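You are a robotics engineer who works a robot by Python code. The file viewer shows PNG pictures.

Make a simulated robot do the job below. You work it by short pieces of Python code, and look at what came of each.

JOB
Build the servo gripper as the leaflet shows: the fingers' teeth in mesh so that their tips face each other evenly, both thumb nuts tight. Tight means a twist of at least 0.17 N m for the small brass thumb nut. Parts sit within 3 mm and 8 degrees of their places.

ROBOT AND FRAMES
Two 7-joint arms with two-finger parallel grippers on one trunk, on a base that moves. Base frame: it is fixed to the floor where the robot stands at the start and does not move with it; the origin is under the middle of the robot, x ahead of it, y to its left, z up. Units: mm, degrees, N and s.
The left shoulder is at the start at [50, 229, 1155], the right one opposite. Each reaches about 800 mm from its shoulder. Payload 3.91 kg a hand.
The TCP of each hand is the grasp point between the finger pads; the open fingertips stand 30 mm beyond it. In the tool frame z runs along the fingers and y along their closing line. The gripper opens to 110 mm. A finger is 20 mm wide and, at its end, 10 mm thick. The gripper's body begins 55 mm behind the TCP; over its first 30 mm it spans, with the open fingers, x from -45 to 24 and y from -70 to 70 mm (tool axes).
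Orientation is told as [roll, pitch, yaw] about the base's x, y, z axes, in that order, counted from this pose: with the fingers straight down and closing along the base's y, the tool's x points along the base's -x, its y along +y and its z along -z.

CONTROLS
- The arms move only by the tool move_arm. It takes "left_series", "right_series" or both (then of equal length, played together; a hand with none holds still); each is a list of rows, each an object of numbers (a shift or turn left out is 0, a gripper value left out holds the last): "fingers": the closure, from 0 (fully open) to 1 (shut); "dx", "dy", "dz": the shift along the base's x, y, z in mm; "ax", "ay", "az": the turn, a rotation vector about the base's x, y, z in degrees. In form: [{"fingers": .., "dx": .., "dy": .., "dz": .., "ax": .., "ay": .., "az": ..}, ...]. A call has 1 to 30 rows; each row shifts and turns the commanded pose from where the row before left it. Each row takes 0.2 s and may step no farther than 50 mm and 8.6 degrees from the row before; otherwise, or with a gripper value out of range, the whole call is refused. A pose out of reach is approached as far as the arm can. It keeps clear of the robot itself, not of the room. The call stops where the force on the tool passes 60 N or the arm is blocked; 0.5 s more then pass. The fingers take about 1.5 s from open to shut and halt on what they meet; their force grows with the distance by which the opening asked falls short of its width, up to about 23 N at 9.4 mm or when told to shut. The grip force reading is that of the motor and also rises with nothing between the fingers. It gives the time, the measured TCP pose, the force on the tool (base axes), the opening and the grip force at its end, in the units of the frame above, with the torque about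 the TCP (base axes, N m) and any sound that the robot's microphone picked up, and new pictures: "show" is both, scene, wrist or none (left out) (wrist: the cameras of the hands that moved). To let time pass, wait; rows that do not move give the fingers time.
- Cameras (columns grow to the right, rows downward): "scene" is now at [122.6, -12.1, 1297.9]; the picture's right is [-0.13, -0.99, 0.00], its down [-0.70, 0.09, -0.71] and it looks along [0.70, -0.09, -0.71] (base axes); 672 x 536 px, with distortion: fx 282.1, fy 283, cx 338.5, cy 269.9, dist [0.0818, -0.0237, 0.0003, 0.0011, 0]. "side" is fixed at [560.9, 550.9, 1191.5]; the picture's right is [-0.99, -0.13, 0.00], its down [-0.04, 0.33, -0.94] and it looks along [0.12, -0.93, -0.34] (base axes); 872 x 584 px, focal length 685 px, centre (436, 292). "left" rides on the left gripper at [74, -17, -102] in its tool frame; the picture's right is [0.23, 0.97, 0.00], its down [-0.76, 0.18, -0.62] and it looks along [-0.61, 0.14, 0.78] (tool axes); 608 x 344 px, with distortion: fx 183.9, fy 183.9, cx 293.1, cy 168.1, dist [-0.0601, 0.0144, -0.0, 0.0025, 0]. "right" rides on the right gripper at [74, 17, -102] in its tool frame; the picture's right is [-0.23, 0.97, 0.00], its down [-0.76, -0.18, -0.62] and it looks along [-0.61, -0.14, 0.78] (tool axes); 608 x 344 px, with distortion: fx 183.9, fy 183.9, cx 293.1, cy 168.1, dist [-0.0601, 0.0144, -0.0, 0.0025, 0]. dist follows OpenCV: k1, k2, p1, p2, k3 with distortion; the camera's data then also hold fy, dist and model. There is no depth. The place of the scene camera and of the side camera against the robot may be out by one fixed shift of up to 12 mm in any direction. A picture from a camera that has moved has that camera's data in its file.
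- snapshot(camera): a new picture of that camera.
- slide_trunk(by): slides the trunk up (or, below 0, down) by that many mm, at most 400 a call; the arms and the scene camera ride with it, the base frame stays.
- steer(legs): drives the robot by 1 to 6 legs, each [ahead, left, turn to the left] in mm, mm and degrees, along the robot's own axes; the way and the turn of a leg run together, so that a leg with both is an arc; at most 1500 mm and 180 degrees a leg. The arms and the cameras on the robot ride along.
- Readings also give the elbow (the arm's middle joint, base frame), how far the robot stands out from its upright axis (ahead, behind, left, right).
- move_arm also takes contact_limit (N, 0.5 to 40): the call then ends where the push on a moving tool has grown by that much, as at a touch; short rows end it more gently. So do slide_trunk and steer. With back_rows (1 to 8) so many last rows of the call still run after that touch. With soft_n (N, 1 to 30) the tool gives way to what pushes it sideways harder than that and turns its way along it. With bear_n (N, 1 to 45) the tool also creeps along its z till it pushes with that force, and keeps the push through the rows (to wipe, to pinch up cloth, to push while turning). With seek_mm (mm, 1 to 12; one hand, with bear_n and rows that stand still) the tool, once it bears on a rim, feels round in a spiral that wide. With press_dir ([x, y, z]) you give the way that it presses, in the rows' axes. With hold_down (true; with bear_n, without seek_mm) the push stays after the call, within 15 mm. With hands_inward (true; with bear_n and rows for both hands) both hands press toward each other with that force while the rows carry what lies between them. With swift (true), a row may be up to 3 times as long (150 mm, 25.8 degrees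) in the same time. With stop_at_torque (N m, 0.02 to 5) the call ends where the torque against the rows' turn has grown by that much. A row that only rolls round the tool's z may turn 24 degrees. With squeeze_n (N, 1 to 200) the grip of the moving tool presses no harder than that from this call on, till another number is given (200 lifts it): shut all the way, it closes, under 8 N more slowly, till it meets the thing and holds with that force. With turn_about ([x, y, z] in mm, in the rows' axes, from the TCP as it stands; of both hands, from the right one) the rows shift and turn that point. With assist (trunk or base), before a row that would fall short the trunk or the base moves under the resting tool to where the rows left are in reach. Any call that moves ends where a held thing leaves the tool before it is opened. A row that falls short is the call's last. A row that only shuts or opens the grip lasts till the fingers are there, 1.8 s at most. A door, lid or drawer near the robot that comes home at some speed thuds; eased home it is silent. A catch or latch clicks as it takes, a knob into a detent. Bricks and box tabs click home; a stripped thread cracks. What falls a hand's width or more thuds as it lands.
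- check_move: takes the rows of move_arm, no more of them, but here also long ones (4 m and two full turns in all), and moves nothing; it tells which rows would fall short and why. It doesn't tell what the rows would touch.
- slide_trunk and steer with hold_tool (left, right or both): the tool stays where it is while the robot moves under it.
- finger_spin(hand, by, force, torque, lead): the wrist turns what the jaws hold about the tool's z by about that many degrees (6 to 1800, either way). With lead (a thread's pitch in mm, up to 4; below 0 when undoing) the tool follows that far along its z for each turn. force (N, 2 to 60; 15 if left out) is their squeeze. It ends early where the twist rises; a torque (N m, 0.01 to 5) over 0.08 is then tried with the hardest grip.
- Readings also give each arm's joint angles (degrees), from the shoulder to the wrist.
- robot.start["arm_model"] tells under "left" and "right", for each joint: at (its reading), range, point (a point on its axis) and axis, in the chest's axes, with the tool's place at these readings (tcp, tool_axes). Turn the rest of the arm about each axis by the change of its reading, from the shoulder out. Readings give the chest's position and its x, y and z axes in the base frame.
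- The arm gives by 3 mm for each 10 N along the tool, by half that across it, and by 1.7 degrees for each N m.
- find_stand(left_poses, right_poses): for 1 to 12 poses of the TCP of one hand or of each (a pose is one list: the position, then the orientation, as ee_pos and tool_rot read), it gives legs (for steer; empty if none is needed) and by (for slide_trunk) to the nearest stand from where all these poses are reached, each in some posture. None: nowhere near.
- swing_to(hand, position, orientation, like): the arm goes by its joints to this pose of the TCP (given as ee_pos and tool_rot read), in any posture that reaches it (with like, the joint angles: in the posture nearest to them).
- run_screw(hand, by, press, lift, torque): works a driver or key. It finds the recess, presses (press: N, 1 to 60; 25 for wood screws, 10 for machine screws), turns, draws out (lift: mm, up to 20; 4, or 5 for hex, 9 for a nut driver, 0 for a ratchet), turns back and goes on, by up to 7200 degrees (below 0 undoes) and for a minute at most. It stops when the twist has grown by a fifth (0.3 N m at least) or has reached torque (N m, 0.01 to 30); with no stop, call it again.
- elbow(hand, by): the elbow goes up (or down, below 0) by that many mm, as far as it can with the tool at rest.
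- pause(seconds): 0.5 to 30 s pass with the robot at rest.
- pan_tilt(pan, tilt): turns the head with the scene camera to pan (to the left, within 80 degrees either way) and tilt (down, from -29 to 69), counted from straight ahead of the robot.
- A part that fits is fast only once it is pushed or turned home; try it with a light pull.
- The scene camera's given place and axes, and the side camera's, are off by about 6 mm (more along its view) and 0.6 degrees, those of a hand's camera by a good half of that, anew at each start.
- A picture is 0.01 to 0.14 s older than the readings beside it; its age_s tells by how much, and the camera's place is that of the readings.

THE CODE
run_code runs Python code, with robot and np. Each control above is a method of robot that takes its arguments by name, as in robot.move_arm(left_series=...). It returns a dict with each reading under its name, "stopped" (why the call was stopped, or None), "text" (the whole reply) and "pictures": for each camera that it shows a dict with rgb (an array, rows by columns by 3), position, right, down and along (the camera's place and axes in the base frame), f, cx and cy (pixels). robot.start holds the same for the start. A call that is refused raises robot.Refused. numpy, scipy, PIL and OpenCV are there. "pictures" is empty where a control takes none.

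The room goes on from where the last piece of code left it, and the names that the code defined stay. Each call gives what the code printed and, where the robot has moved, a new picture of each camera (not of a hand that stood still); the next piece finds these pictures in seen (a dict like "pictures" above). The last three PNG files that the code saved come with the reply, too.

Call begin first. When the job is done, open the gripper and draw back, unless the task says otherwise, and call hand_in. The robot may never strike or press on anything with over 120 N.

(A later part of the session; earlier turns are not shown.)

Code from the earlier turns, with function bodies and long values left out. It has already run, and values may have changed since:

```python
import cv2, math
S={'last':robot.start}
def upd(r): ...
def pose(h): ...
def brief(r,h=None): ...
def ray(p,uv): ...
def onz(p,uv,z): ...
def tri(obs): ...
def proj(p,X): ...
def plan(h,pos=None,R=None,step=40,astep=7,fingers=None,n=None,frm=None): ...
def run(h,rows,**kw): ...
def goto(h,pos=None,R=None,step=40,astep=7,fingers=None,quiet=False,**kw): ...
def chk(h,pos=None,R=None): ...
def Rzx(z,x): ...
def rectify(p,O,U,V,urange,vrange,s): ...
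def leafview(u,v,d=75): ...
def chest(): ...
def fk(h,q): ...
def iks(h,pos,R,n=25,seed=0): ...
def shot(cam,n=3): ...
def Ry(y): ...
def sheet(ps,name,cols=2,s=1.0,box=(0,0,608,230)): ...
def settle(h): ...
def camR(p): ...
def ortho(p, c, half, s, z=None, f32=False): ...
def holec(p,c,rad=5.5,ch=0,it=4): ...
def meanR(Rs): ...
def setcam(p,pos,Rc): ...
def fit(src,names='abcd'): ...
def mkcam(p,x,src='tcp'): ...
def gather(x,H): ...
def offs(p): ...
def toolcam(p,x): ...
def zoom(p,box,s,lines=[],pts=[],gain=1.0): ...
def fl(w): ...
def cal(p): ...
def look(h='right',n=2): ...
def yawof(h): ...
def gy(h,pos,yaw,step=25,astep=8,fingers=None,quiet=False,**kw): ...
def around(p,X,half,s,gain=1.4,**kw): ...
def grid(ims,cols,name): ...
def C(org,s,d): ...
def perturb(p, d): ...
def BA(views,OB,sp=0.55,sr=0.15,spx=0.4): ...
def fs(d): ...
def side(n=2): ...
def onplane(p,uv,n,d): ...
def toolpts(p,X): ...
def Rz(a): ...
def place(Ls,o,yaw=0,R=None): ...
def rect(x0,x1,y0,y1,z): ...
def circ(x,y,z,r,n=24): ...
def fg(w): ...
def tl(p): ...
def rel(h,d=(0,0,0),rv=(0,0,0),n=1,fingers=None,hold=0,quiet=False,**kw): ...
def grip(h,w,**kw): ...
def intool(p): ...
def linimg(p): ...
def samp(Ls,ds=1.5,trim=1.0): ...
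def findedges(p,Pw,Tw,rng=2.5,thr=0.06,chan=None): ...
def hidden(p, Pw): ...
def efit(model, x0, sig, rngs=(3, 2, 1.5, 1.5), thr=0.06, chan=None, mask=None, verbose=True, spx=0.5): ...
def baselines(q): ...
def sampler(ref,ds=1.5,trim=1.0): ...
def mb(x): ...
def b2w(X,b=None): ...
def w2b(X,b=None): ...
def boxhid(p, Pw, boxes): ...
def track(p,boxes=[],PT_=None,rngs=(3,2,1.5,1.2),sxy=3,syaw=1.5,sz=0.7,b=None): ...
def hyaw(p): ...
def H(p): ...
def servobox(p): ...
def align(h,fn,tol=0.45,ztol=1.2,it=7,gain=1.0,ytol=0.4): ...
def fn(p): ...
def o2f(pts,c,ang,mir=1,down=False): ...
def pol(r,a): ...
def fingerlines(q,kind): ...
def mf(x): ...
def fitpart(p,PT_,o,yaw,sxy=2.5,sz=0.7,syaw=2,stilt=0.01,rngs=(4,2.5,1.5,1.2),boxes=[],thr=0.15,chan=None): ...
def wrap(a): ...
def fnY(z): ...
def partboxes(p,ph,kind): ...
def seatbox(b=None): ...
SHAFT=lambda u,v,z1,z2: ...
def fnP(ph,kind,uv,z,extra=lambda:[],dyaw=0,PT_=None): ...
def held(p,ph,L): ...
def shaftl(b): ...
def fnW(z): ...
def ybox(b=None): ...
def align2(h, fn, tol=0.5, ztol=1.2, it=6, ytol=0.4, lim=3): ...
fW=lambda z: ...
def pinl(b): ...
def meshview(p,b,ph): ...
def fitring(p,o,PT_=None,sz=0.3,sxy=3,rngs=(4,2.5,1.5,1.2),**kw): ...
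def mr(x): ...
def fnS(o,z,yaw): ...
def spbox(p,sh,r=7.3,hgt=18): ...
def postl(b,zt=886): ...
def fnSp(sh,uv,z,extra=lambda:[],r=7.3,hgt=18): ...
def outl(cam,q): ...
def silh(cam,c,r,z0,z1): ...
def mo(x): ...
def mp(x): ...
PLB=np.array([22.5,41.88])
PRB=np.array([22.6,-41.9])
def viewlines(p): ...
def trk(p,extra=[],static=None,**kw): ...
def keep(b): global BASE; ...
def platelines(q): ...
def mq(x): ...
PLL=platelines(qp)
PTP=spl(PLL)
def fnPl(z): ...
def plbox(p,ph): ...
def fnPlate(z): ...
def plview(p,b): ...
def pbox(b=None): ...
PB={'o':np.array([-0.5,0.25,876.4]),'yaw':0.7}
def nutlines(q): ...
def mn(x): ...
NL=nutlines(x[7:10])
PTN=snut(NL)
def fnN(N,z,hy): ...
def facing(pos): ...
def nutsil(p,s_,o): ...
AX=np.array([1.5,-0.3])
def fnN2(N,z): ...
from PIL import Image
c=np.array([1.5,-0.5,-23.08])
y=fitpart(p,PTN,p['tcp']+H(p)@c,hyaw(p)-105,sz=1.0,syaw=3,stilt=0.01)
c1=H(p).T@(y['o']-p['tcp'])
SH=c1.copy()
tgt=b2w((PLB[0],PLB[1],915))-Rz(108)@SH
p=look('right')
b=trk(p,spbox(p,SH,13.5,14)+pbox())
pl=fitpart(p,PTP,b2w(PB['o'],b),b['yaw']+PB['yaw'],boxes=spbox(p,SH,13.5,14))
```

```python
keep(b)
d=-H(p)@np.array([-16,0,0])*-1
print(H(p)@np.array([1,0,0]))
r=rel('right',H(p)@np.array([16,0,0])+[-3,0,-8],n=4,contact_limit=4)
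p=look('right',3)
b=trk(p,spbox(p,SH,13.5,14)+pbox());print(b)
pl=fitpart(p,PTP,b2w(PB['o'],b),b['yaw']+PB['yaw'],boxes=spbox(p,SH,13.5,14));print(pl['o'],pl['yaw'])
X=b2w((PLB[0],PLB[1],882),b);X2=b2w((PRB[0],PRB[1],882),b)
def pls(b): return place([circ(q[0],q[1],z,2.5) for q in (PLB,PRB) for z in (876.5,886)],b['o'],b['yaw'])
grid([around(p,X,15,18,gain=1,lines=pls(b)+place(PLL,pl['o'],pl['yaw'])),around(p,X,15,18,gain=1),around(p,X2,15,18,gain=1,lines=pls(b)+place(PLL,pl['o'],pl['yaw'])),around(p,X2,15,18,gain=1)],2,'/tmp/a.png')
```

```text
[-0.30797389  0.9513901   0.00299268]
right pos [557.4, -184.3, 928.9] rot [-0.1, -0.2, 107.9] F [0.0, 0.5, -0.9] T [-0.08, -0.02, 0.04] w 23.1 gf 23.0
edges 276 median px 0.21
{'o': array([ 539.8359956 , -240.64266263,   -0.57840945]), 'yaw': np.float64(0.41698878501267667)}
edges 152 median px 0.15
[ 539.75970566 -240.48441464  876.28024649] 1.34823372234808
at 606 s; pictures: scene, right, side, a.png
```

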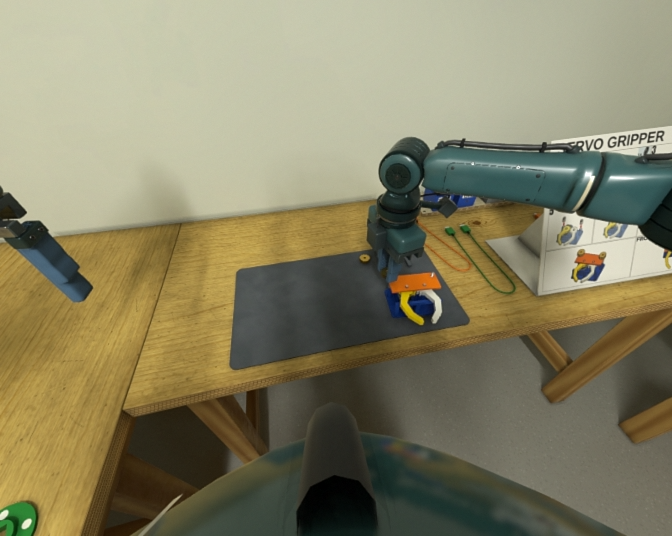

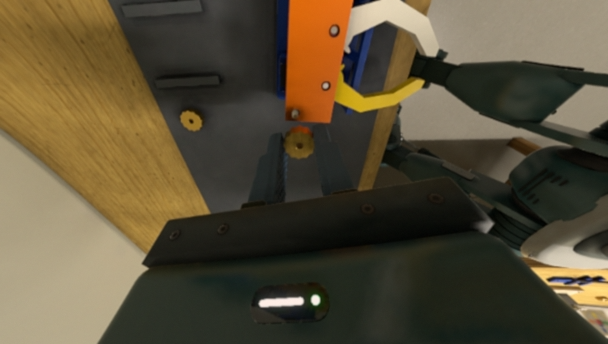

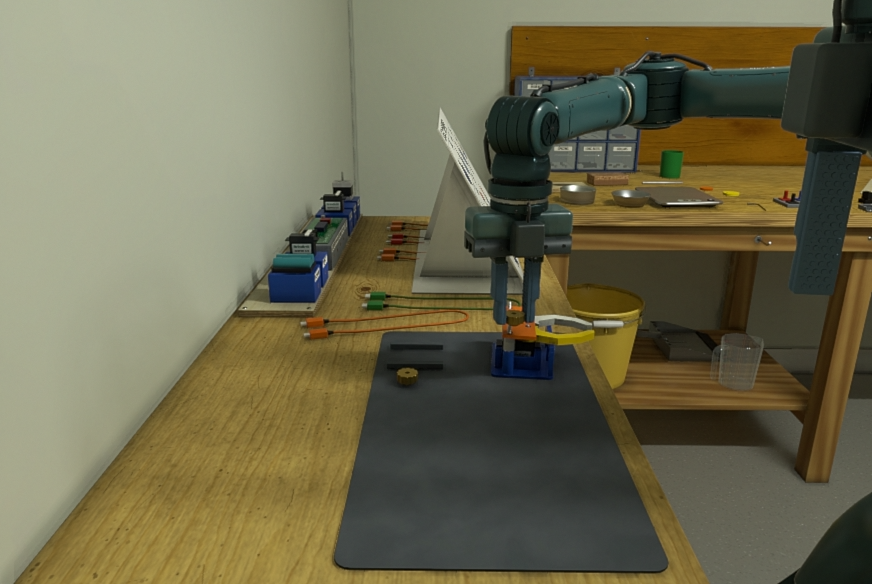

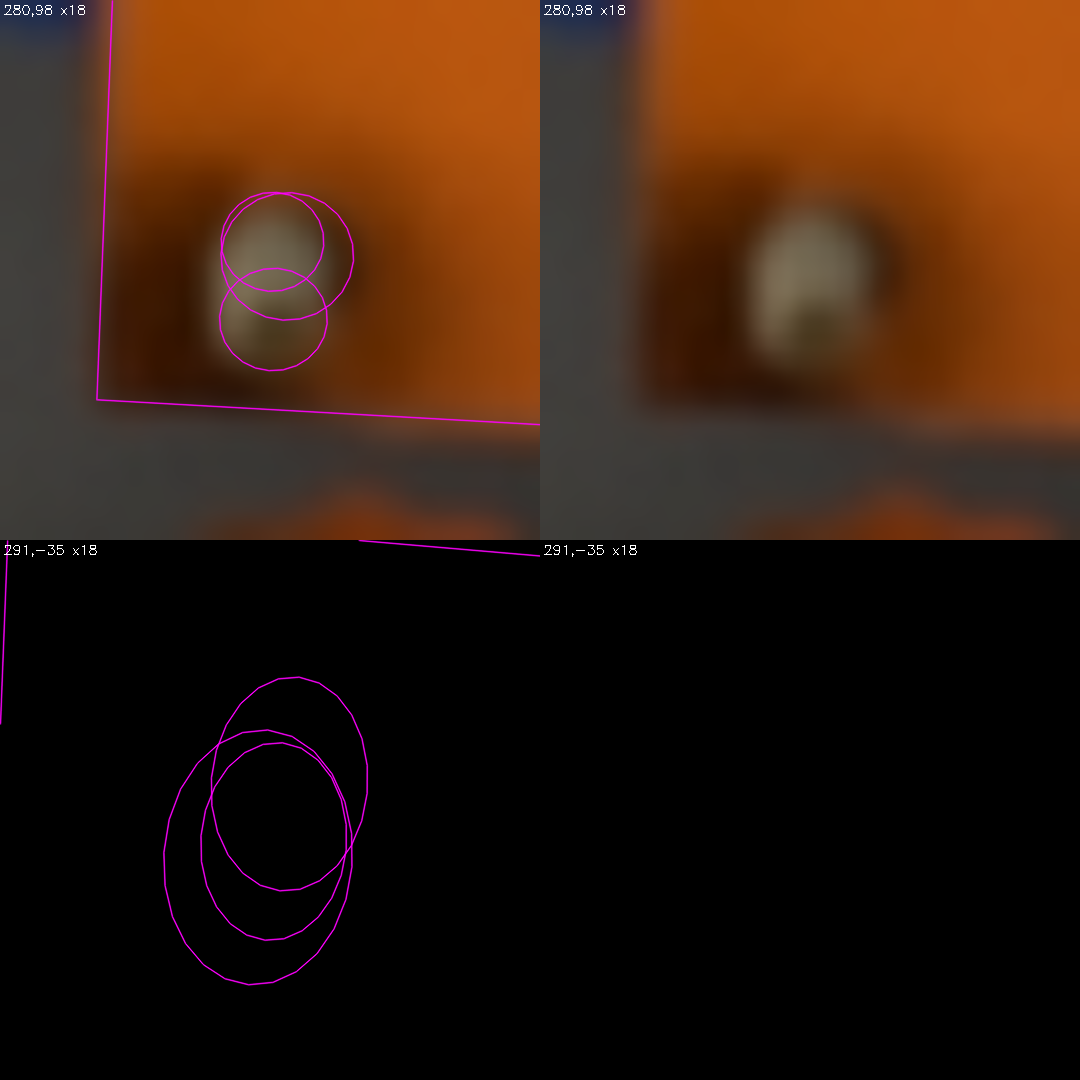

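```python
PLP=Rz(-pl['yaw'])@(b2w((PLB[0],PLB[1]+0.15,876.4),b)-pl['o']);print(PLP)
def fnNut(sh,uvB,uvP,z,w=0.5):
    def fn(p):
        bx=spbox(p,sh,13.5,14)
        b=trk(p,bx+pbox());S['b']=b
        pl=fitpart(p,PTP,b2w(PB['o'],b),b['yaw']+PB['yaw'],boxes=bx);S['pl']=pl
        A=b2w((uvB[0],uvB[1],z),b);B=pl['o']+Rz(pl['yaw'])@np.array([uvP[0],uvP[1],z-876.4])
        print('  base-plate diff',(A-B).round(2))
        return (1-w)*A+w*B-(p['tcp']+H(p)@sh),0
    return fn
fL=fnNut(SH,PLB,PLP,905)
p,ok=align2('right',fL,tol=0.35,ztol=1.5,it=8)
print(ok)
sd=side(2)
print(type(sd))
```

```text
[23.25266929 41.49876647 -0.45865594]
edges 272 median px 0.2
edges 155 median px 0.15
  base-plate diff [ 0.03 -0.3  -0.48]
0 need [  4.82 -15.88  -2.22   0.  ] tcp [ 557.4 -184.2  929.9]
edges 296 median px 0.23
edges 160 median px 0.15
  base-plate diff [-0.12  0.09 -0.37]
1 need [-0.87  0.81  0.98  0.  ] tcp [ 562.8 -200.6  926.6]
edges 302 median px 0.25
edges 151 median px 0.16
  base-plate diff [-0.2   0.15 -0.36]
2 need [-0.11 -0.27 -0.93  0.  ] tcp [ 563.4 -198.4  928.6]
True
<class 'dict'>
at 609 s; pictures: scene, right, side
```

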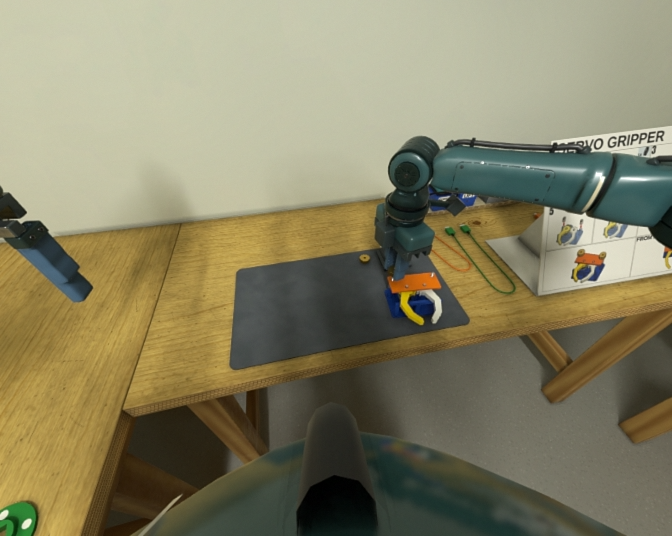

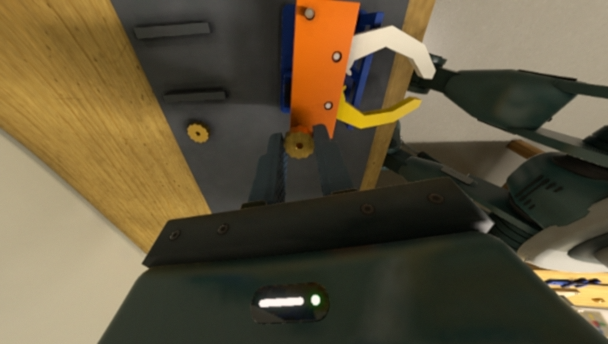

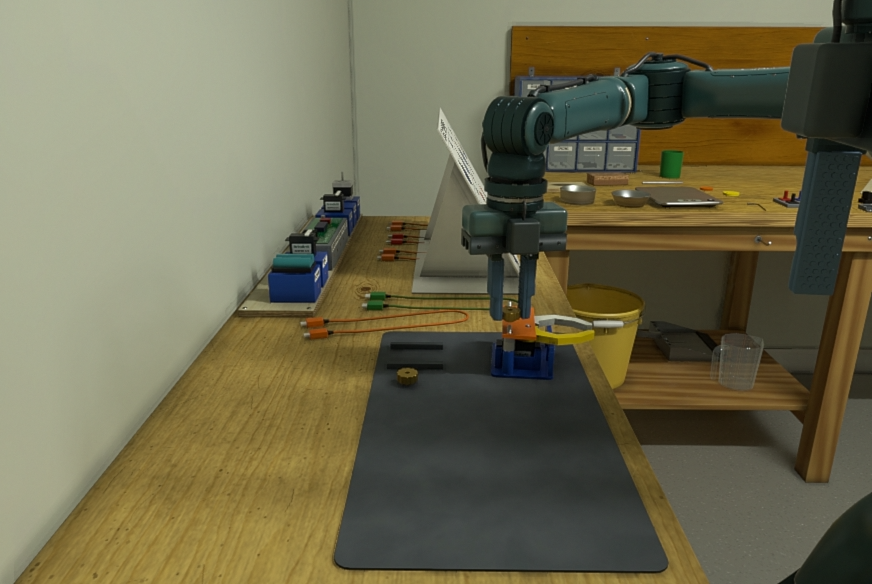

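```python
def nutstate(uvB,uvP,sh,n=2,show=False):
    p=look('right',n);d,_=fnNut(sh,uvB,uvP,900)(p)
    print('nut top z',round(900-d[2],2),'post - nut xy',d[:2].round(2),'tcp',p['tcp'].round(1),'yaw',round(hyaw(p),1),'base',S['b']['o'].round(1),round(S['b']['yaw'],2))
    return p,d
def sidez(box=(480,285,560,365),s=8,n=3):
    sd=side(n);im=sd['rgb'][box[1]:box[3],box[0]:box[2]]
    im=np.clip(255*(im/255.)**(1/1.4),0,255).astype(np.uint8)
    return cv2.resize(im,None,fx=s,fy=s,interpolation=cv2.INTER_CUBIC)
i0=sidez()
r=rel('right',(0,0,-12),n=16,contact_limit=2.5)
p,d=nutstate(PLB,PLP,SH)
print(robot.pause(seconds=0.5)['right_mean force'])
i1=sidez()
grid([i0,i1],2,'/tmp/a.png')
```

```text
right pos [562.8, -198.6, 917.5] rot [-0.1, -0.2, 107.9] F [0.2, -0.3, 0.7] T [0.03, 0.01, 0.04] w 23.1 gf 22.9
STOPPED: stopped in row 16 (right hand): the force on the tool changed by as much as was asked; the commanded pose now lies on the row's line, as far along as the tool got
edges 294 median px 0.22
edges 142 median px 0.16
  base-plate diff [-0.32  0.2  -0.4 ]
nut top z 893.88 post - nut xy [ 0.07 -0.3 ] tcp [ 562.8 -198.9  917.2] yaw 107.9 base [ 5.405e+02 -2.398e+02  1.000e-01] 0.58
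[0.43, -0.43, -0.2]
at 614 s; pictures: scene, right, side, a.png
```

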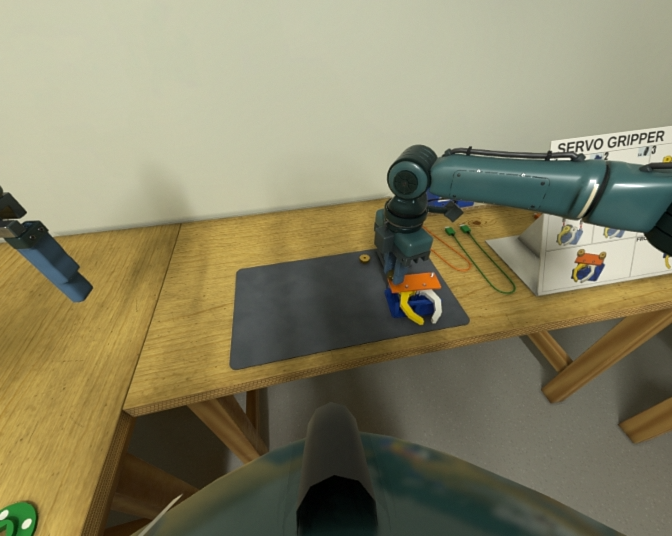

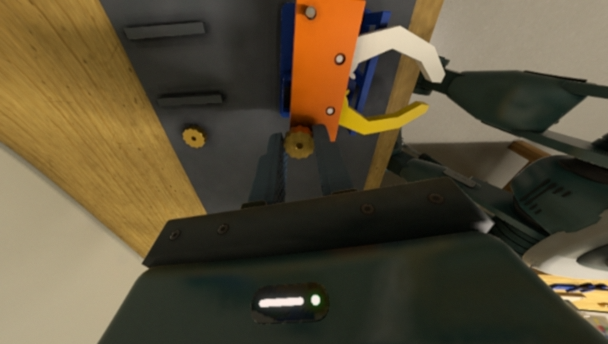

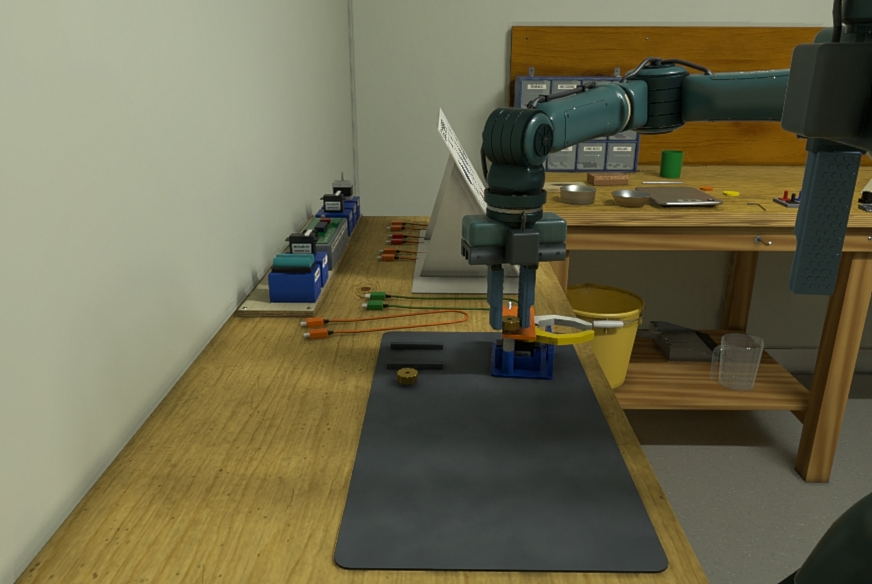

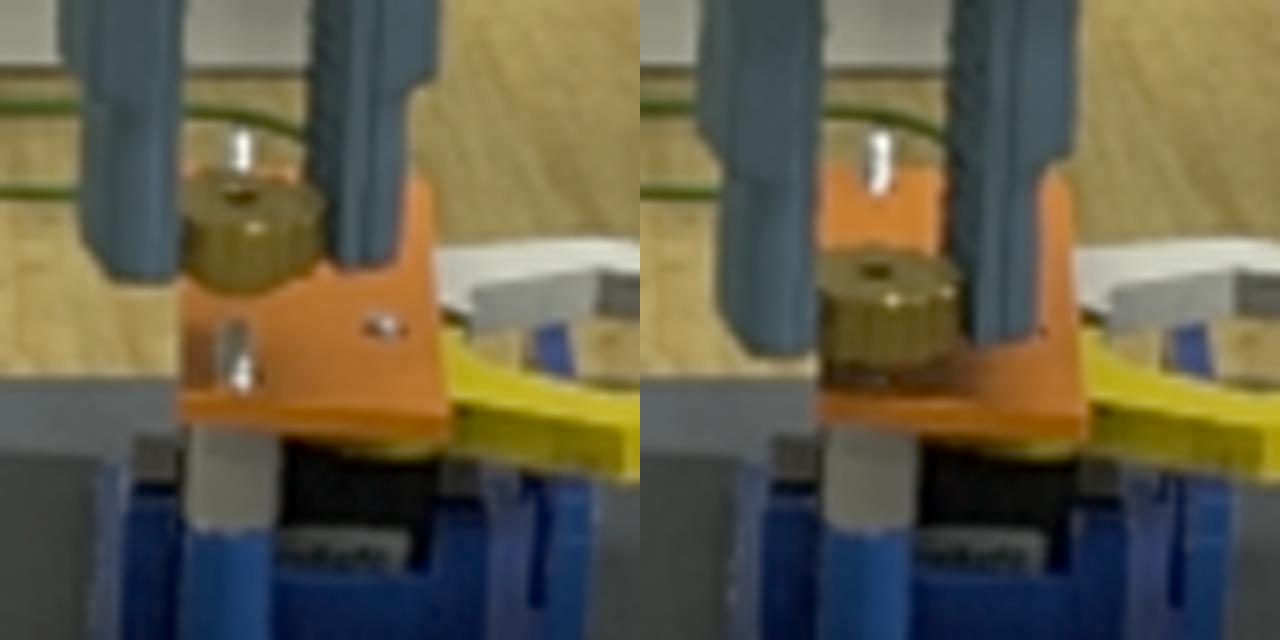

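```python
r=upd(robot.move_arm(right_series=[{}]*5,bear_n=3));brief(r,'right')
print([l for l in r['text'].split('\n') if ':' not in l or 'press' in l or 'sound' in l])
p,d=nutstate(PLB,PLP,SH)
r=upd(robot.move_arm(right_series=[dict(az=-6.0)]*15,bear_n=3,stop_at_torque=0.08));brief(r,'right')
print(r['text'])
p,d=nutstate(PLB,PLP,SH)
i1=sidez()
grid([i1],1,'/tmp/a.png')
```

```text
right pos [562.8, -198.6, 917.5] rot [-0.1, -0.2, 107.9] F [0.2, -0.8, 2.0] T [-0.01, 0.03, -0.01] w 23.1 gf 22.2
[]
edges 292 median px 0.22
edges 141 median px 0.14
  base-plate diff [-0.29  0.16 -0.38]
nut top z 893.85 post - nut xy [ 0.08 -0.31] tcp [ 562.8 -198.9  917.2] yaw 107.9 base [ 5.405e+02 -2.397e+02  1.000e-01] 0.56
right pos [562.7, -198.3, 917.3] rot [-0.2, 0.2, 18.3] F [0.3, 0.1, 2.7] T [0.03, -0.04, 0.01] w 23.1 gf 22.8
clock: 619.3
left_ee_pos: [399.4, 251.0, 1102.8]
left_tool_rot: [0.0, -0.1, -0.3]
left_contact_force: [0.3, 0.7, 0.7]
left_ft_torque: [0.0, 0.0, -0.01]
left_grip_width: 109.9
left_grip_force: 0.0
left_joint angles: [103.2, 73.2, -75.9, 122.5, -71.6, 110.0, -127.0]
left_elbow: [217.0, 464.7, 1186.2]
right_ee_pos: [562.7, -198.3, 917.3]
right_tool_rot: [-0.2, 0.2, 18.3]
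right_contact_force: [0.3, 0.1, 2.7]
right_ft_torque: [0.03, -0.04, 0.01]
right_grip_width: 23.1
right_grip_force: 22.8
right_joint angles: [82.6, 32.4, -88.0, 88.7, 83.7, -88.1, 37.9]
right_elbow: [381.0, -436.5, 1120.0]
right joints allow a turn about the tool's z of: [130.0, -210.0]
trunk travel left (down, up): [-374.0, 129.0]
robot x, y, heading: [62.8, -56.8, -0.1]
stands out: [550.0, 295.0, 585.0, 440.0]
chest position: [60.5, -57.2, 1154.3]
chest axes: [[1.0, -0.0034, 0.0002], [0.0034, 1.0, -0.0001], [-0.0002, 0.0001, 1.0]]
head pan, tilt: [-5.0, 45.0]
edges 202 median px 0.26
edges 150 median px 0.26
  base-plate diff [ 0.67 -0.35 -1.12]
nut top z 893.69 post - nut xy [-0.44 -0.08] tcp [ 562.8 -198.1  917.4] yaw 18.1 base [ 5.420e+02 -2.404e+02  1.000e-01] 0.61
at 620 s; pictures: scene, right, side, a.png
```

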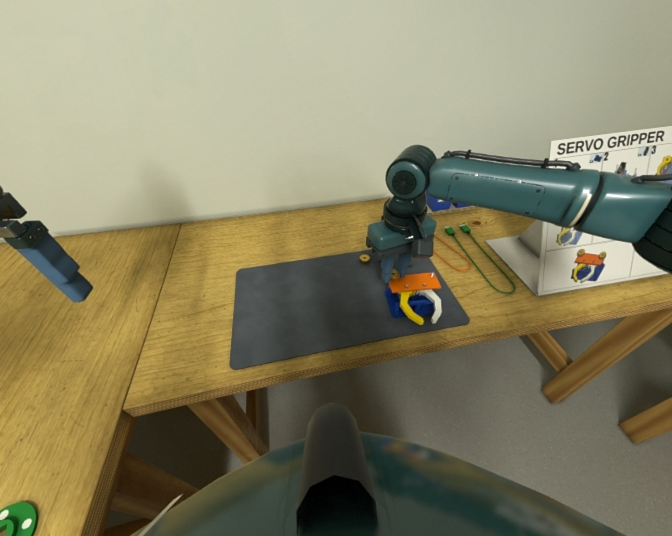

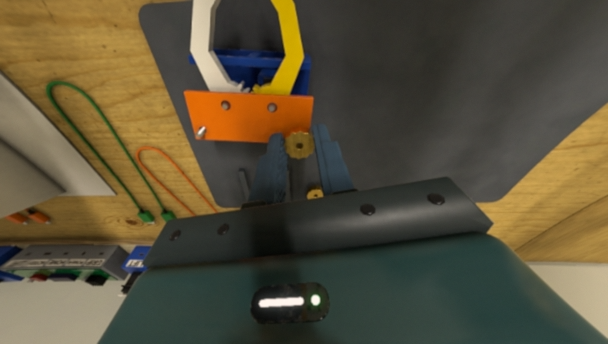

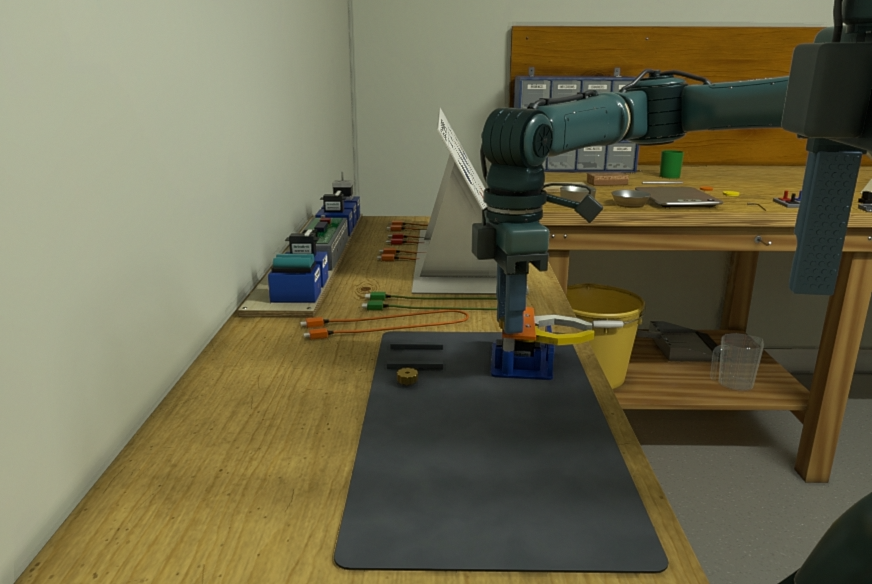

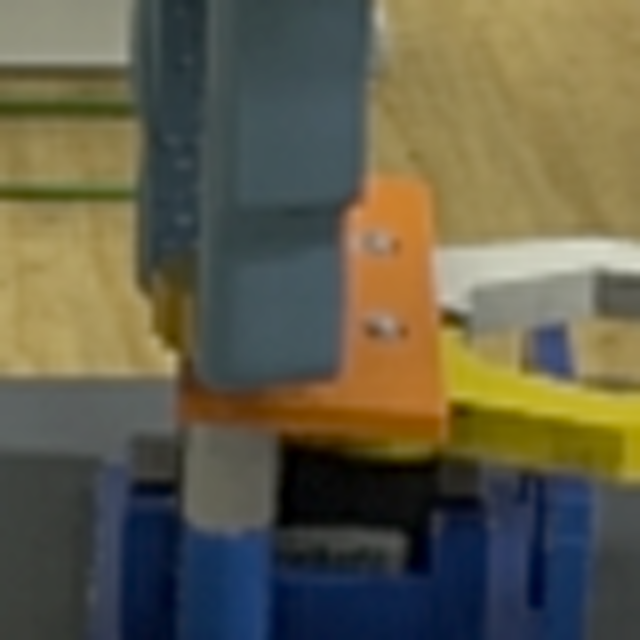

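```python
r=upd(robot.move_arm(right_series=[dict(az=-7.0)]*15,bear_n=3,stop_at_torque=0.08));brief(r,'right')
print([l for l in r['text'].split('\n') if 'allow' in l or 'sound' in l or 'heard' in l])
p,d=nutstate(PLB,PLP,SH)
i0=sidez()
grip('right',34)
r=rel('right',(0,0,0),(0,0,195),n=13)
p=look('right',3)
b=trk(p,spbox(p,SH,13.5,14)+pbox())
y=fitpart(p,PTN,p['tcp']+H(p)@SH,hyaw(p)-105-195+180,sz=0.7,syaw=5);print(y['o'],y['yaw'],'in hand',H(p).T@(y['o']-p['tcp']),'in base',w2b(y['o'],b))
i1=sidez()
grid([i0,i1,around(p,y['o'],32,10,lines=place(NL,y['o'],y['yaw'])),around(p,y['o'],32,10)],2,'/tmp/a.png')
```

```text
right pos [562.8, -198.2, 917.0] rot [-0.1, 0.1, -86.8] F [0.0, -0.1, 2.2] T [-0.01, 0.01, 0.02] w 23.1 gf 22.7
["right joints allow a turn about the tool's z of: [30.0, -310.0]"]
edges 175 median px 0.14
edges 40 median px 0.12
  base-plate diff [ 0.04 -1.06 -0.11]
nut top z 893.87 post - nut xy [ 0.15 -0.6 ] tcp [ 563.2 -198.4  916.5] yaw -86.9 base [ 5.404e+02 -2.427e+02 -4.000e-01] -0.27
right pos [562.1, -199.4, 914.5] rot [-0.1, 0.1, -87.2] F [0.6, 0.1, 0.9] T [0.0, -0.01, 0.01] w 33.9 gf 0.1
right pos [564.3, -199.2, 916.2] rot [0.0, -0.2, 108.6] F [0.8, 0.4, -0.4] T [0.0, -0.02, -0.01] w 33.9 gf 0.1
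edges 298 median px 0.25
edges 47 median px 0.11
[ 562.96651307 -197.47437342  893.26585473] -11.600482850623601 in hand [  1.80361529   0.08037552 -23.03602638] in base [ 22.43967822  42.12884917 893.42456462]
at 628 s; pictures: scene, right, side, a.png
```

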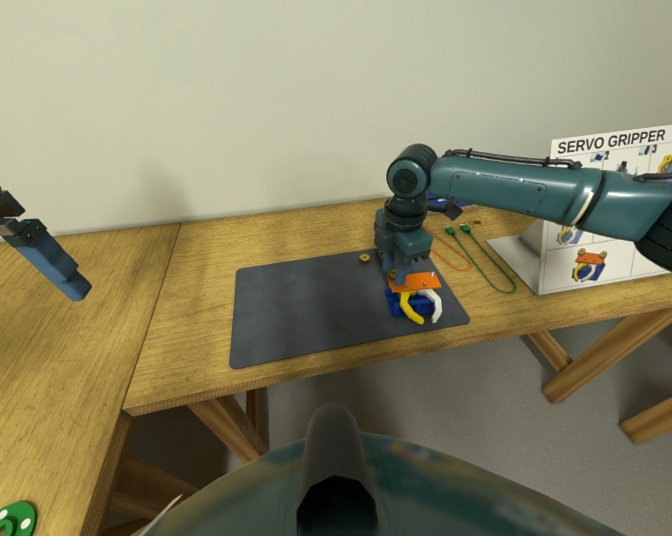

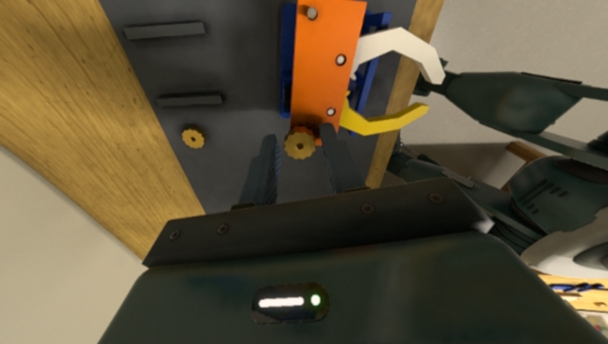

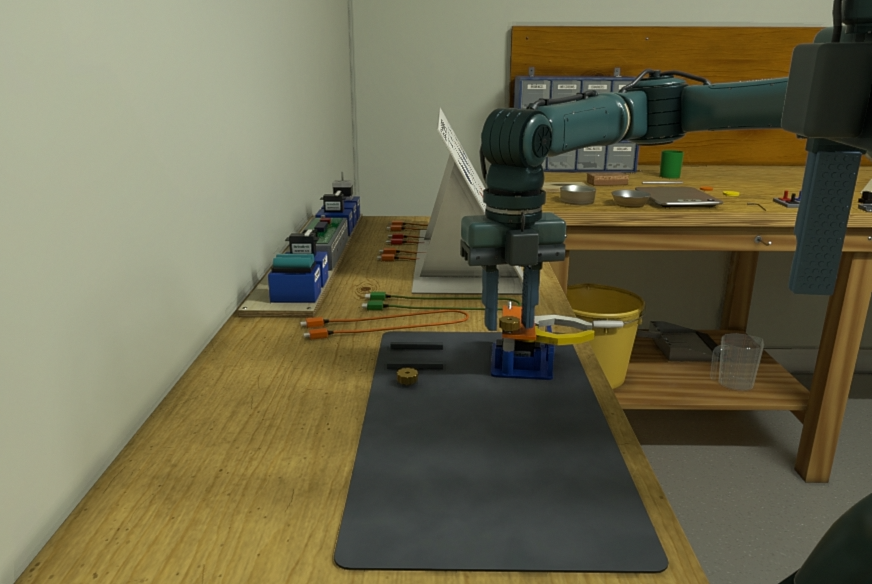

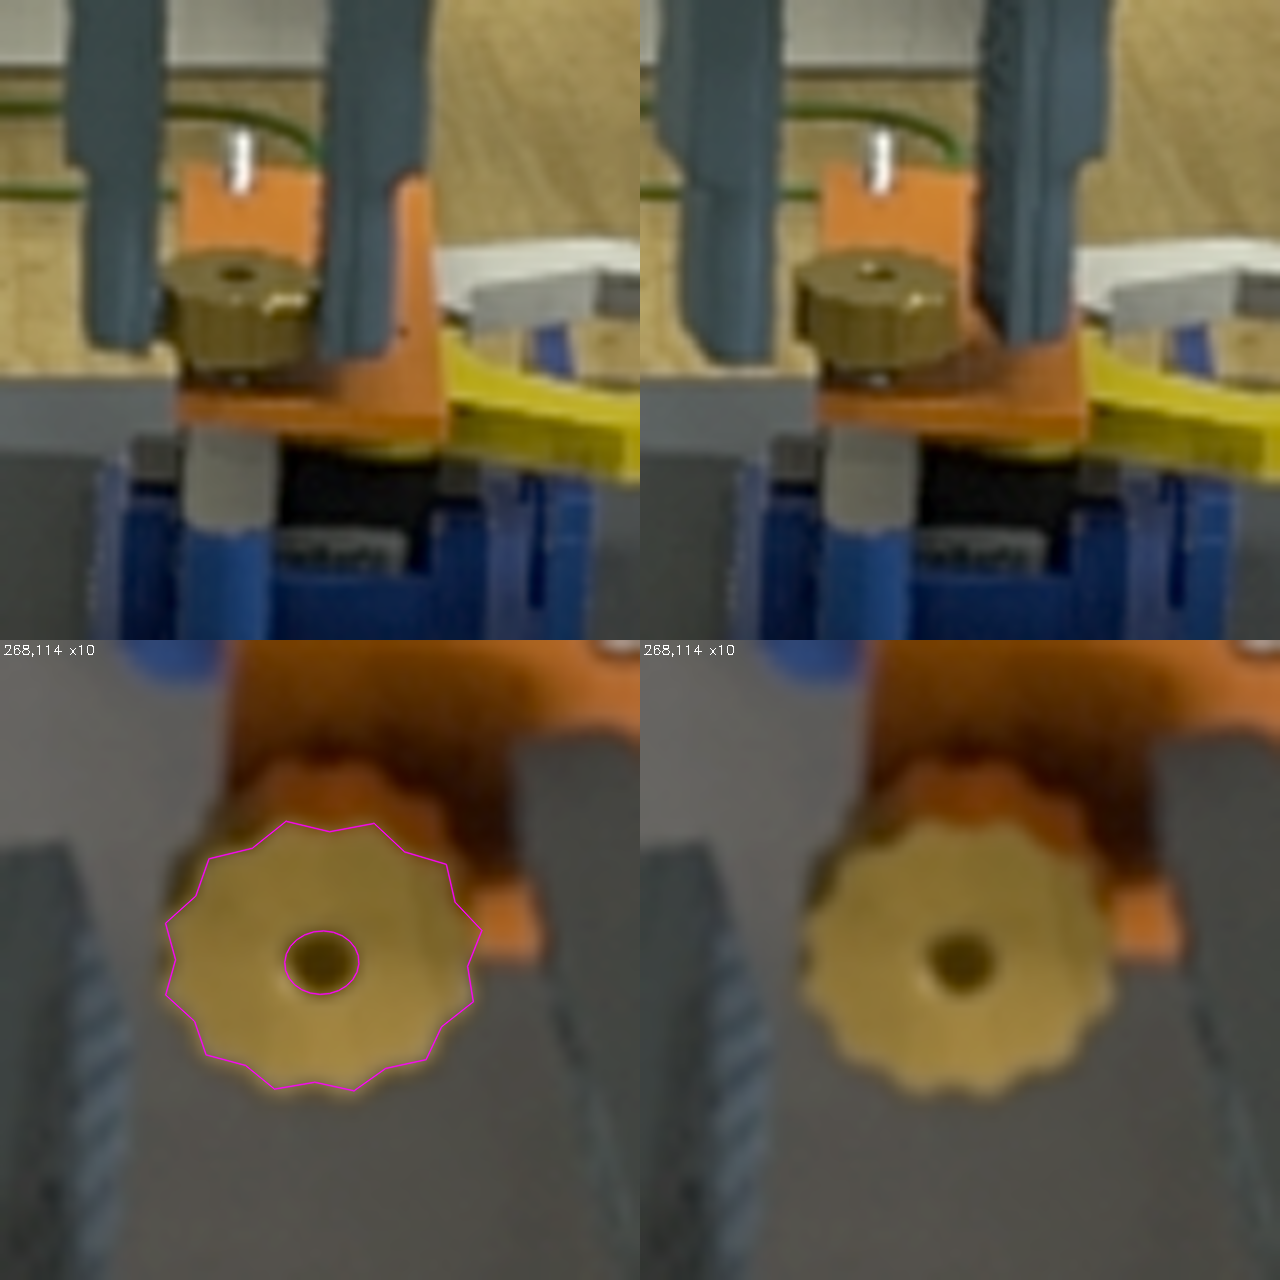

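```python
keep(b)
def seenut(nyaw,n=2,sh=None):
    p=look('right',n);sh=SH if sh is None else sh
    y=fitpart(p,PTN,p['tcp']+H(p)@sh,nyaw,sz=0.7,syaw=5,sxy=2);y['ih']=H(p).T@(y['o']-p['tcp'])
    return p,y
def roll(deg,**kw):
    n=int(np.ceil(abs(deg)/20));return rel('right',(0,0,0),(0,0,deg),n=n,quiet=True,**kw)
def centre(nyaw,tol=0.5,it=5,z=23):
    def fn(p):
        y=fitpart(p,PTN,p['tcp']+H(p)@np.r_[AX,-z],nyaw,sz=0.7,syaw=5,sxy=2);S['y']=y
        return y['o']-H(p)@np.r_[AX,-z]-p['tcp'],0
    return align2('right',fn,tol=tol,ztol=1.3,it=it)
def stroke(deg=300,tq=0.07,press=3,step=10):
    grip('right',0,squeeze_n=6); r0=grip('right',0,squeeze_n=200)
    y0=yawof('right')
    n=int(np.ceil(deg/step))
    r=upd(robot.move_arm(right_series=[dict(az=-deg/n)]*n,bear_n=press,stop_at_torque=tq));brief(r,'right')
    snd=[l for l in r['text'].split('\n') if 'sound' in l or 'heard' in l]
    if snd: print(snd)
    return r,y0
ny=-11.6
roll(213.4-108.6)
p,ok=centre(ny);print(hyaw(p),S['y']['o'],S['y']['yaw'])
r,y0=stroke()
grip('right',34)
roll(300)
p,y=seenut(ny);print(hyaw(p),y['o'],y['yaw'],y['ih'])
b=trk(p,spbox(p,SH,13.5,14)+pbox());print(b,w2b(y['o'],b))
```

```text
edges 46 median px 0.21
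0 need [-0.59  0.29 -0.06  0.  ] tcp [ 565.  -198.7  915.8]
edges 46 median px 0.22
1 need [ 0.08  0.86 -0.06  0.  ] tcp [ 562.2 -199.8  915. ]
edges 45 median px 0.21
2 need [ 1.11  0.86 -0.13  0.  ] tcp [ 562.3 -200.   915.8]
edges 48 median px 0.19
3 need [-0.33 -0.05  0.02  0.  ] tcp [ 563.3 -198.8  914.2]
-146.9815841841268 [ 561.56206692 -199.46845691  891.21739244] -11.890292751980837
right pos [564.0, -199.0, 913.8] rot [0.0, -0.1, -147.0] F [0.5, -0.1, -0.5] T [0.01, 0.05, -0.01] w 23.8 gf 5.1
right pos [564.0, -199.0, 913.8] rot [0.0, -0.1, -147.0] F [0.3, -0.5, -0.5] T [0.02, -0.02, -0.01] w 23.4 gf 21.6
right pos [563.1, -198.9, 913.6] rot [0.2, 0.0, -87.0] F [0.3, 0.4, 2.3] T [0.01, 0.03, 0.03] w 23.4 gf 21.3
right pos [562.9, -197.5, 912.3] rot [0.1, 0.0, -86.9] F [0.2, -0.8, 0.7] T [-0.04, 0.01, -0.05] w 34.3 gf 0.0
edges 46 median px 0.21
-146.76230460154937 [ 560.94312524 -198.34930728  889.3720712 ] -12.319626232297235 [  2.2848557   -0.86362858 -22.86137488]
edges 175 median px 0.21
{'o': array([ 5.41021438e+02, -2.39898567e+02,  1.73763186e-01]), 'yaw': np.float64(0.40495206009701984)} [ 20.21484689  41.40742121 889.19830801]
at 648 s; pictures: scene, right, side
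```

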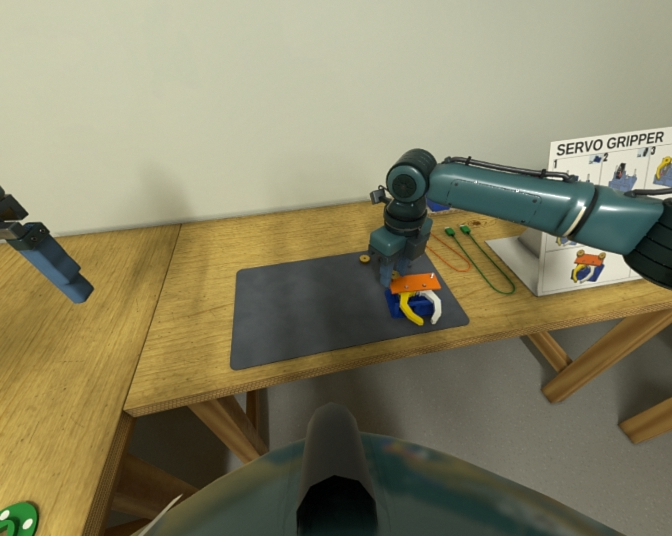

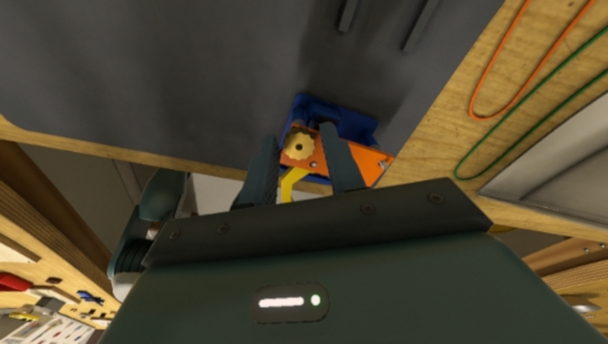

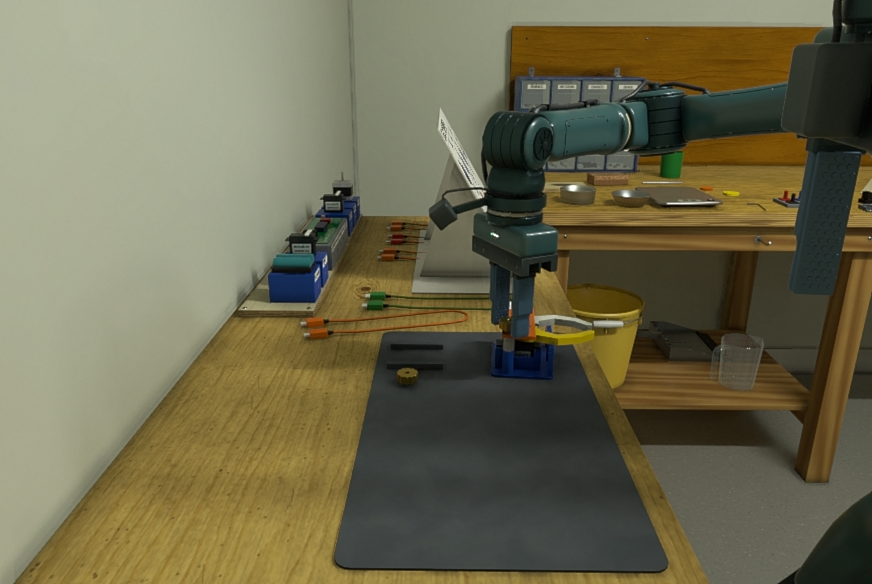

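```python
def nutfit(p,uvB,nyaw,z,sz=0.25):
    X=b2w((uvB[0],uvB[1],z))
    bx=[(X,np.eye(3),(-13.5,-13.5,-14),(13.5,13.5,0.5))]+S.get('xb',[])
    b=trk(p,bx+pbox());S['b']=b
    X=b2w((uvB[0],uvB[1],z),b)
    y=fitpart(p,PTN,X,nyaw,sz=sz,syaw=5,sxy=2);S['y']=y
    y['ih']=H(p).T@(y['o']-p['tcp']);y['ib']=w2b(y['o'],b)
    return y
def centre(uvB,nyaw,z,tol=0.5,it=6,dz=23):
    def fn(p):
        y=nutfit(p,uvB,nyaw,z)
        return y['o']-H(p)@np.r_[AX,-dz]-p['tcp'],0
    return align2('right',fn,tol=tol,ztol=1.3,it=it)
rel('right',(0,0,3),n=2)
roll(-105)
p=look('right',3);y=nutfit(p,PLB,-12,892.7,sz=1.5);print(y['ih'],y['ib'],y['yaw'],S['b'])
i1=sidez()
grid([i1,around(p,y['o'],32,10,lines=place(NL,y['o'],y['yaw']))],2,'/tmp/a.png')
```

```text
right pos [562.4, -199.0, 916.3] rot [-0.1, 0.1, -146.8] F [0.2, -0.2, 0.3] T [0.0, -0.02, 0.0] w 34.3 gf 0.1
edges 296 median px 0.24
edges 48 median px 0.18
[  1.81265559  -0.12706017 -22.79612823] [ 22.44027655  42.22309927 892.86832784] -11.574129033180066 {'o': array([ 5.40255301e+02, -2.39722381e+02,  2.20472667e-02]), 'yaw': np.float64(0.4886608770607247)}
at 651 s; pictures: scene, right, side, a.png
```

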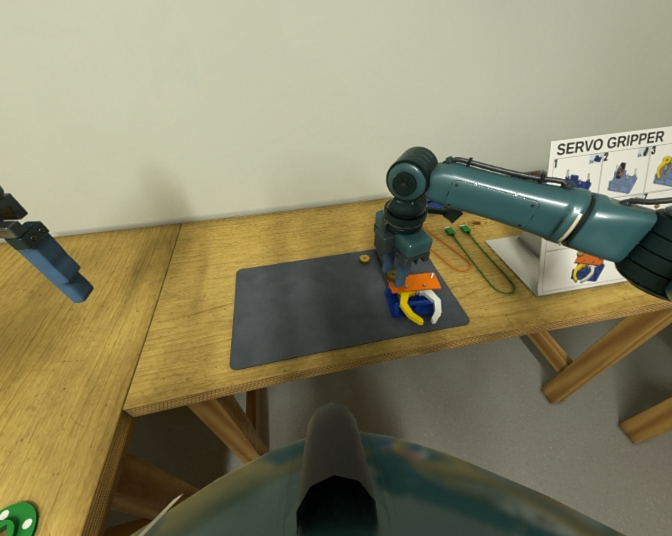

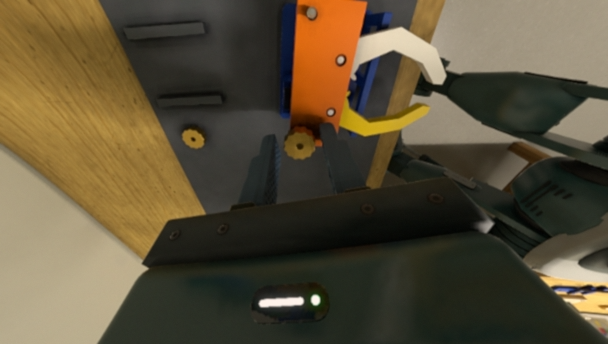

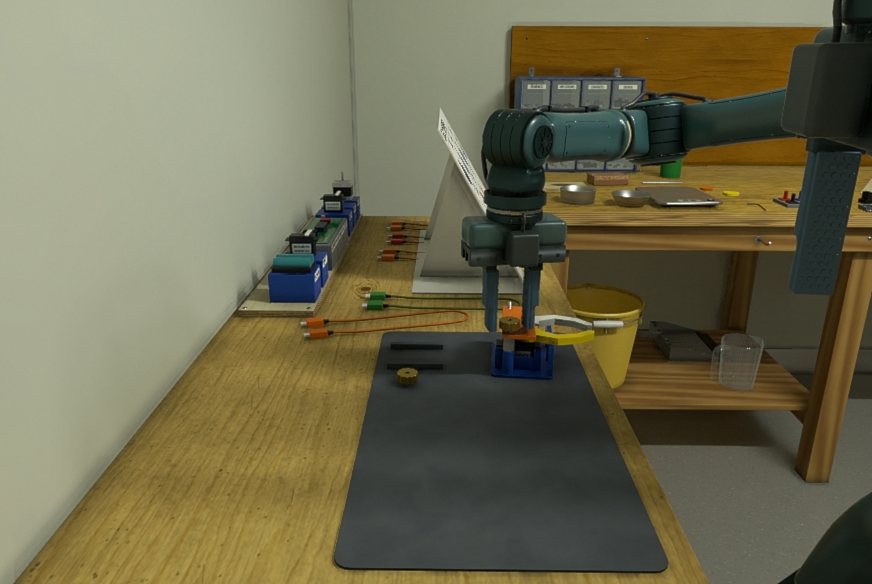

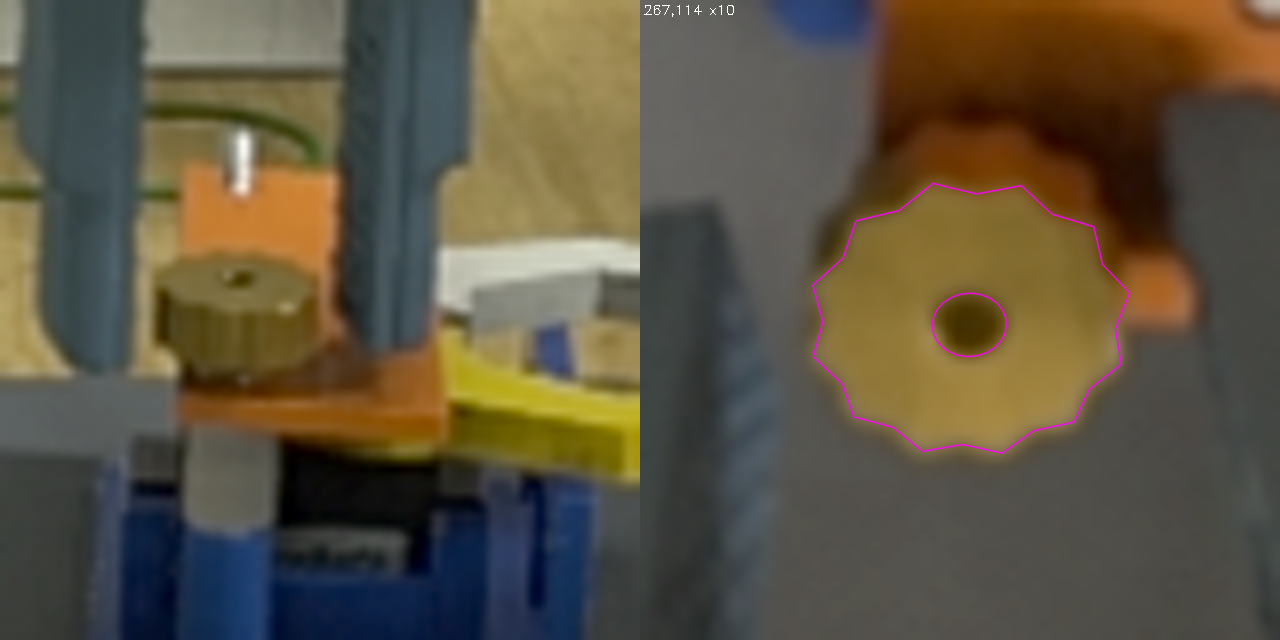

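```python
keep(S['b'])
def elb(zmin=1100):
    r=upd(robot.pause(seconds=0.5));e=r['right_elbow']
    if e[2]<zmin:
        r=upd(robot.elbow(hand='right',by=float(1150-e[2])));print('elbow',e,'->',r['right_elbow'],r['stopped'],r['right_ee_pos'])
rel('right',(0,0,22),n=3)
elb()
NZ=892.85;ny=-11.6
p,ok=centre(PLB,ny,NZ,dz=45,tol=0.8)
rel('right',(0,0,-22),n=5,contact_limit=3)
for k in range(2):
    p,ok=centre(PLB,ny,NZ)
    roll(213.4-hyaw(p))
    r,y0=stroke()
    grip('right',34)
    rel('right',(0,0,1.5),(0,0,195),n=10,quiet=True)
    NZ-=0.66
    p=look('right',3);y=nutfit(p,PLB,ny,NZ,sz=1.5);print('>>',y['ih'].round(2),y['ib'].round(2),round(y['yaw'],1),S['b']);keep(S['b'])
    if r['stopped']: break
i1=sidez()
grid([i1,around(p,y['o'],32,10,lines=place(NL,y['o'],y['yaw']))],2,'/tmp/a.png')
```

```text
right pos [564.2, -198.7, 938.1] rot [-0.2, 0.0, 108.2] F [0.1, -0.9, 0.2] T [0.01, -0.03, 0.0] w 34.3 gf 0.1
edges 302 median px 0.22
edges 45 median px 0.12
0 need [-0.77 -0.   -0.78  0.  ] tcp [ 563.9 -199.1  938.1]
right pos [562.4, -199.0, 915.9] rot [-0.2, 0.0, 108.2] F [-0.1, 0.2, 0.3] T [0.01, -0.01, -0.02] w 34.3 gf 0.1
edges 298 median px 0.25
edges 48 median px 0.13
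0 need [ 0.36 -0.24  0.12  0.  ] tcp [ 562.5 -199.   915.4]
right pos [562.1, -199.1, 915.1] rot [0.0, 0.1, -146.6] F [-0.4, -0.1, 0.0] T [-0.03, -0.03, 0.04] w 23.8 gf 6.5
right pos [562.1, -199.1, 915.0] rot [0.0, 0.1, -146.6] F [0.2, 0.0, 0.2] T [0.01, -0.01, 0.03] w 23.1 gf 22.9
right pos [561.7, -197.8, 915.5] rot [0.1, 0.1, -86.9] F [1.1, 0.3, 2.5] T [0.01, 0.07, 0.03] w 23.1 gf 22.2
right pos [564.0, -198.2, 914.4] rot [0.0, 0.1, -87.0] F [-0.3, -0.4, -0.1] T [0.05, 0.0, 0.0] w 33.9 gf 0.1
edges 300 median px 0.25
edges 47 median px 0.14
>> [  1.08  -0.11 -23.88] [ 22.37  42.1  892.15] -12.2 {'o': array([ 540.71424978, -239.23643057,   -0.75680056]), 'yaw': np.float64(0.29101385188213175)}
edges 297 median px 0.25
edges 48 median px 0.12
0 need [ 0.01 -0.47 -0.69  0.  ] tcp [ 563.1 -198.1  915.1]
right pos [562.1, -198.3, 916.1] rot [0.2, 0.2, -146.5] F [-0.2, -0.1, 0.2] T [-0.01, 0.0, 0.0] w 23.9 gf 6.7
right pos [562.1, -198.3, 916.1] rot [0.2, 0.2, -146.5] F [0.5, -0.6, 0.4] T [0.0, -0.02, -0.01] w 23.0 gf 22.4
right pos [561.8, -198.6, 914.0] rot [-0.1, -0.1, -87.2] F [0.4, 0.2, 2.5] T [0.04, 0.0, 0.0] w 23.1 gf 22.5
right pos [562.6, -199.3, 913.3] rot [-0.1, 0.0, -86.7] F [0.1, 0.3, 0.1] T [0.02, -0.02, -0.02] w 34.1 gf 0.1
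edges 142 median px 0.38
edges 48 median px 0.17
>> [  1.53   0.25 -23.58] [ 19.2   42.63 891.74] -12.3 {'o': array([ 5.40111819e+02, -2.39620555e+02,  4.45507087e-01]), 'yaw': np.float64(-2.8693257257374754)}
at 682 s; pictures: scene, side, a.png
```

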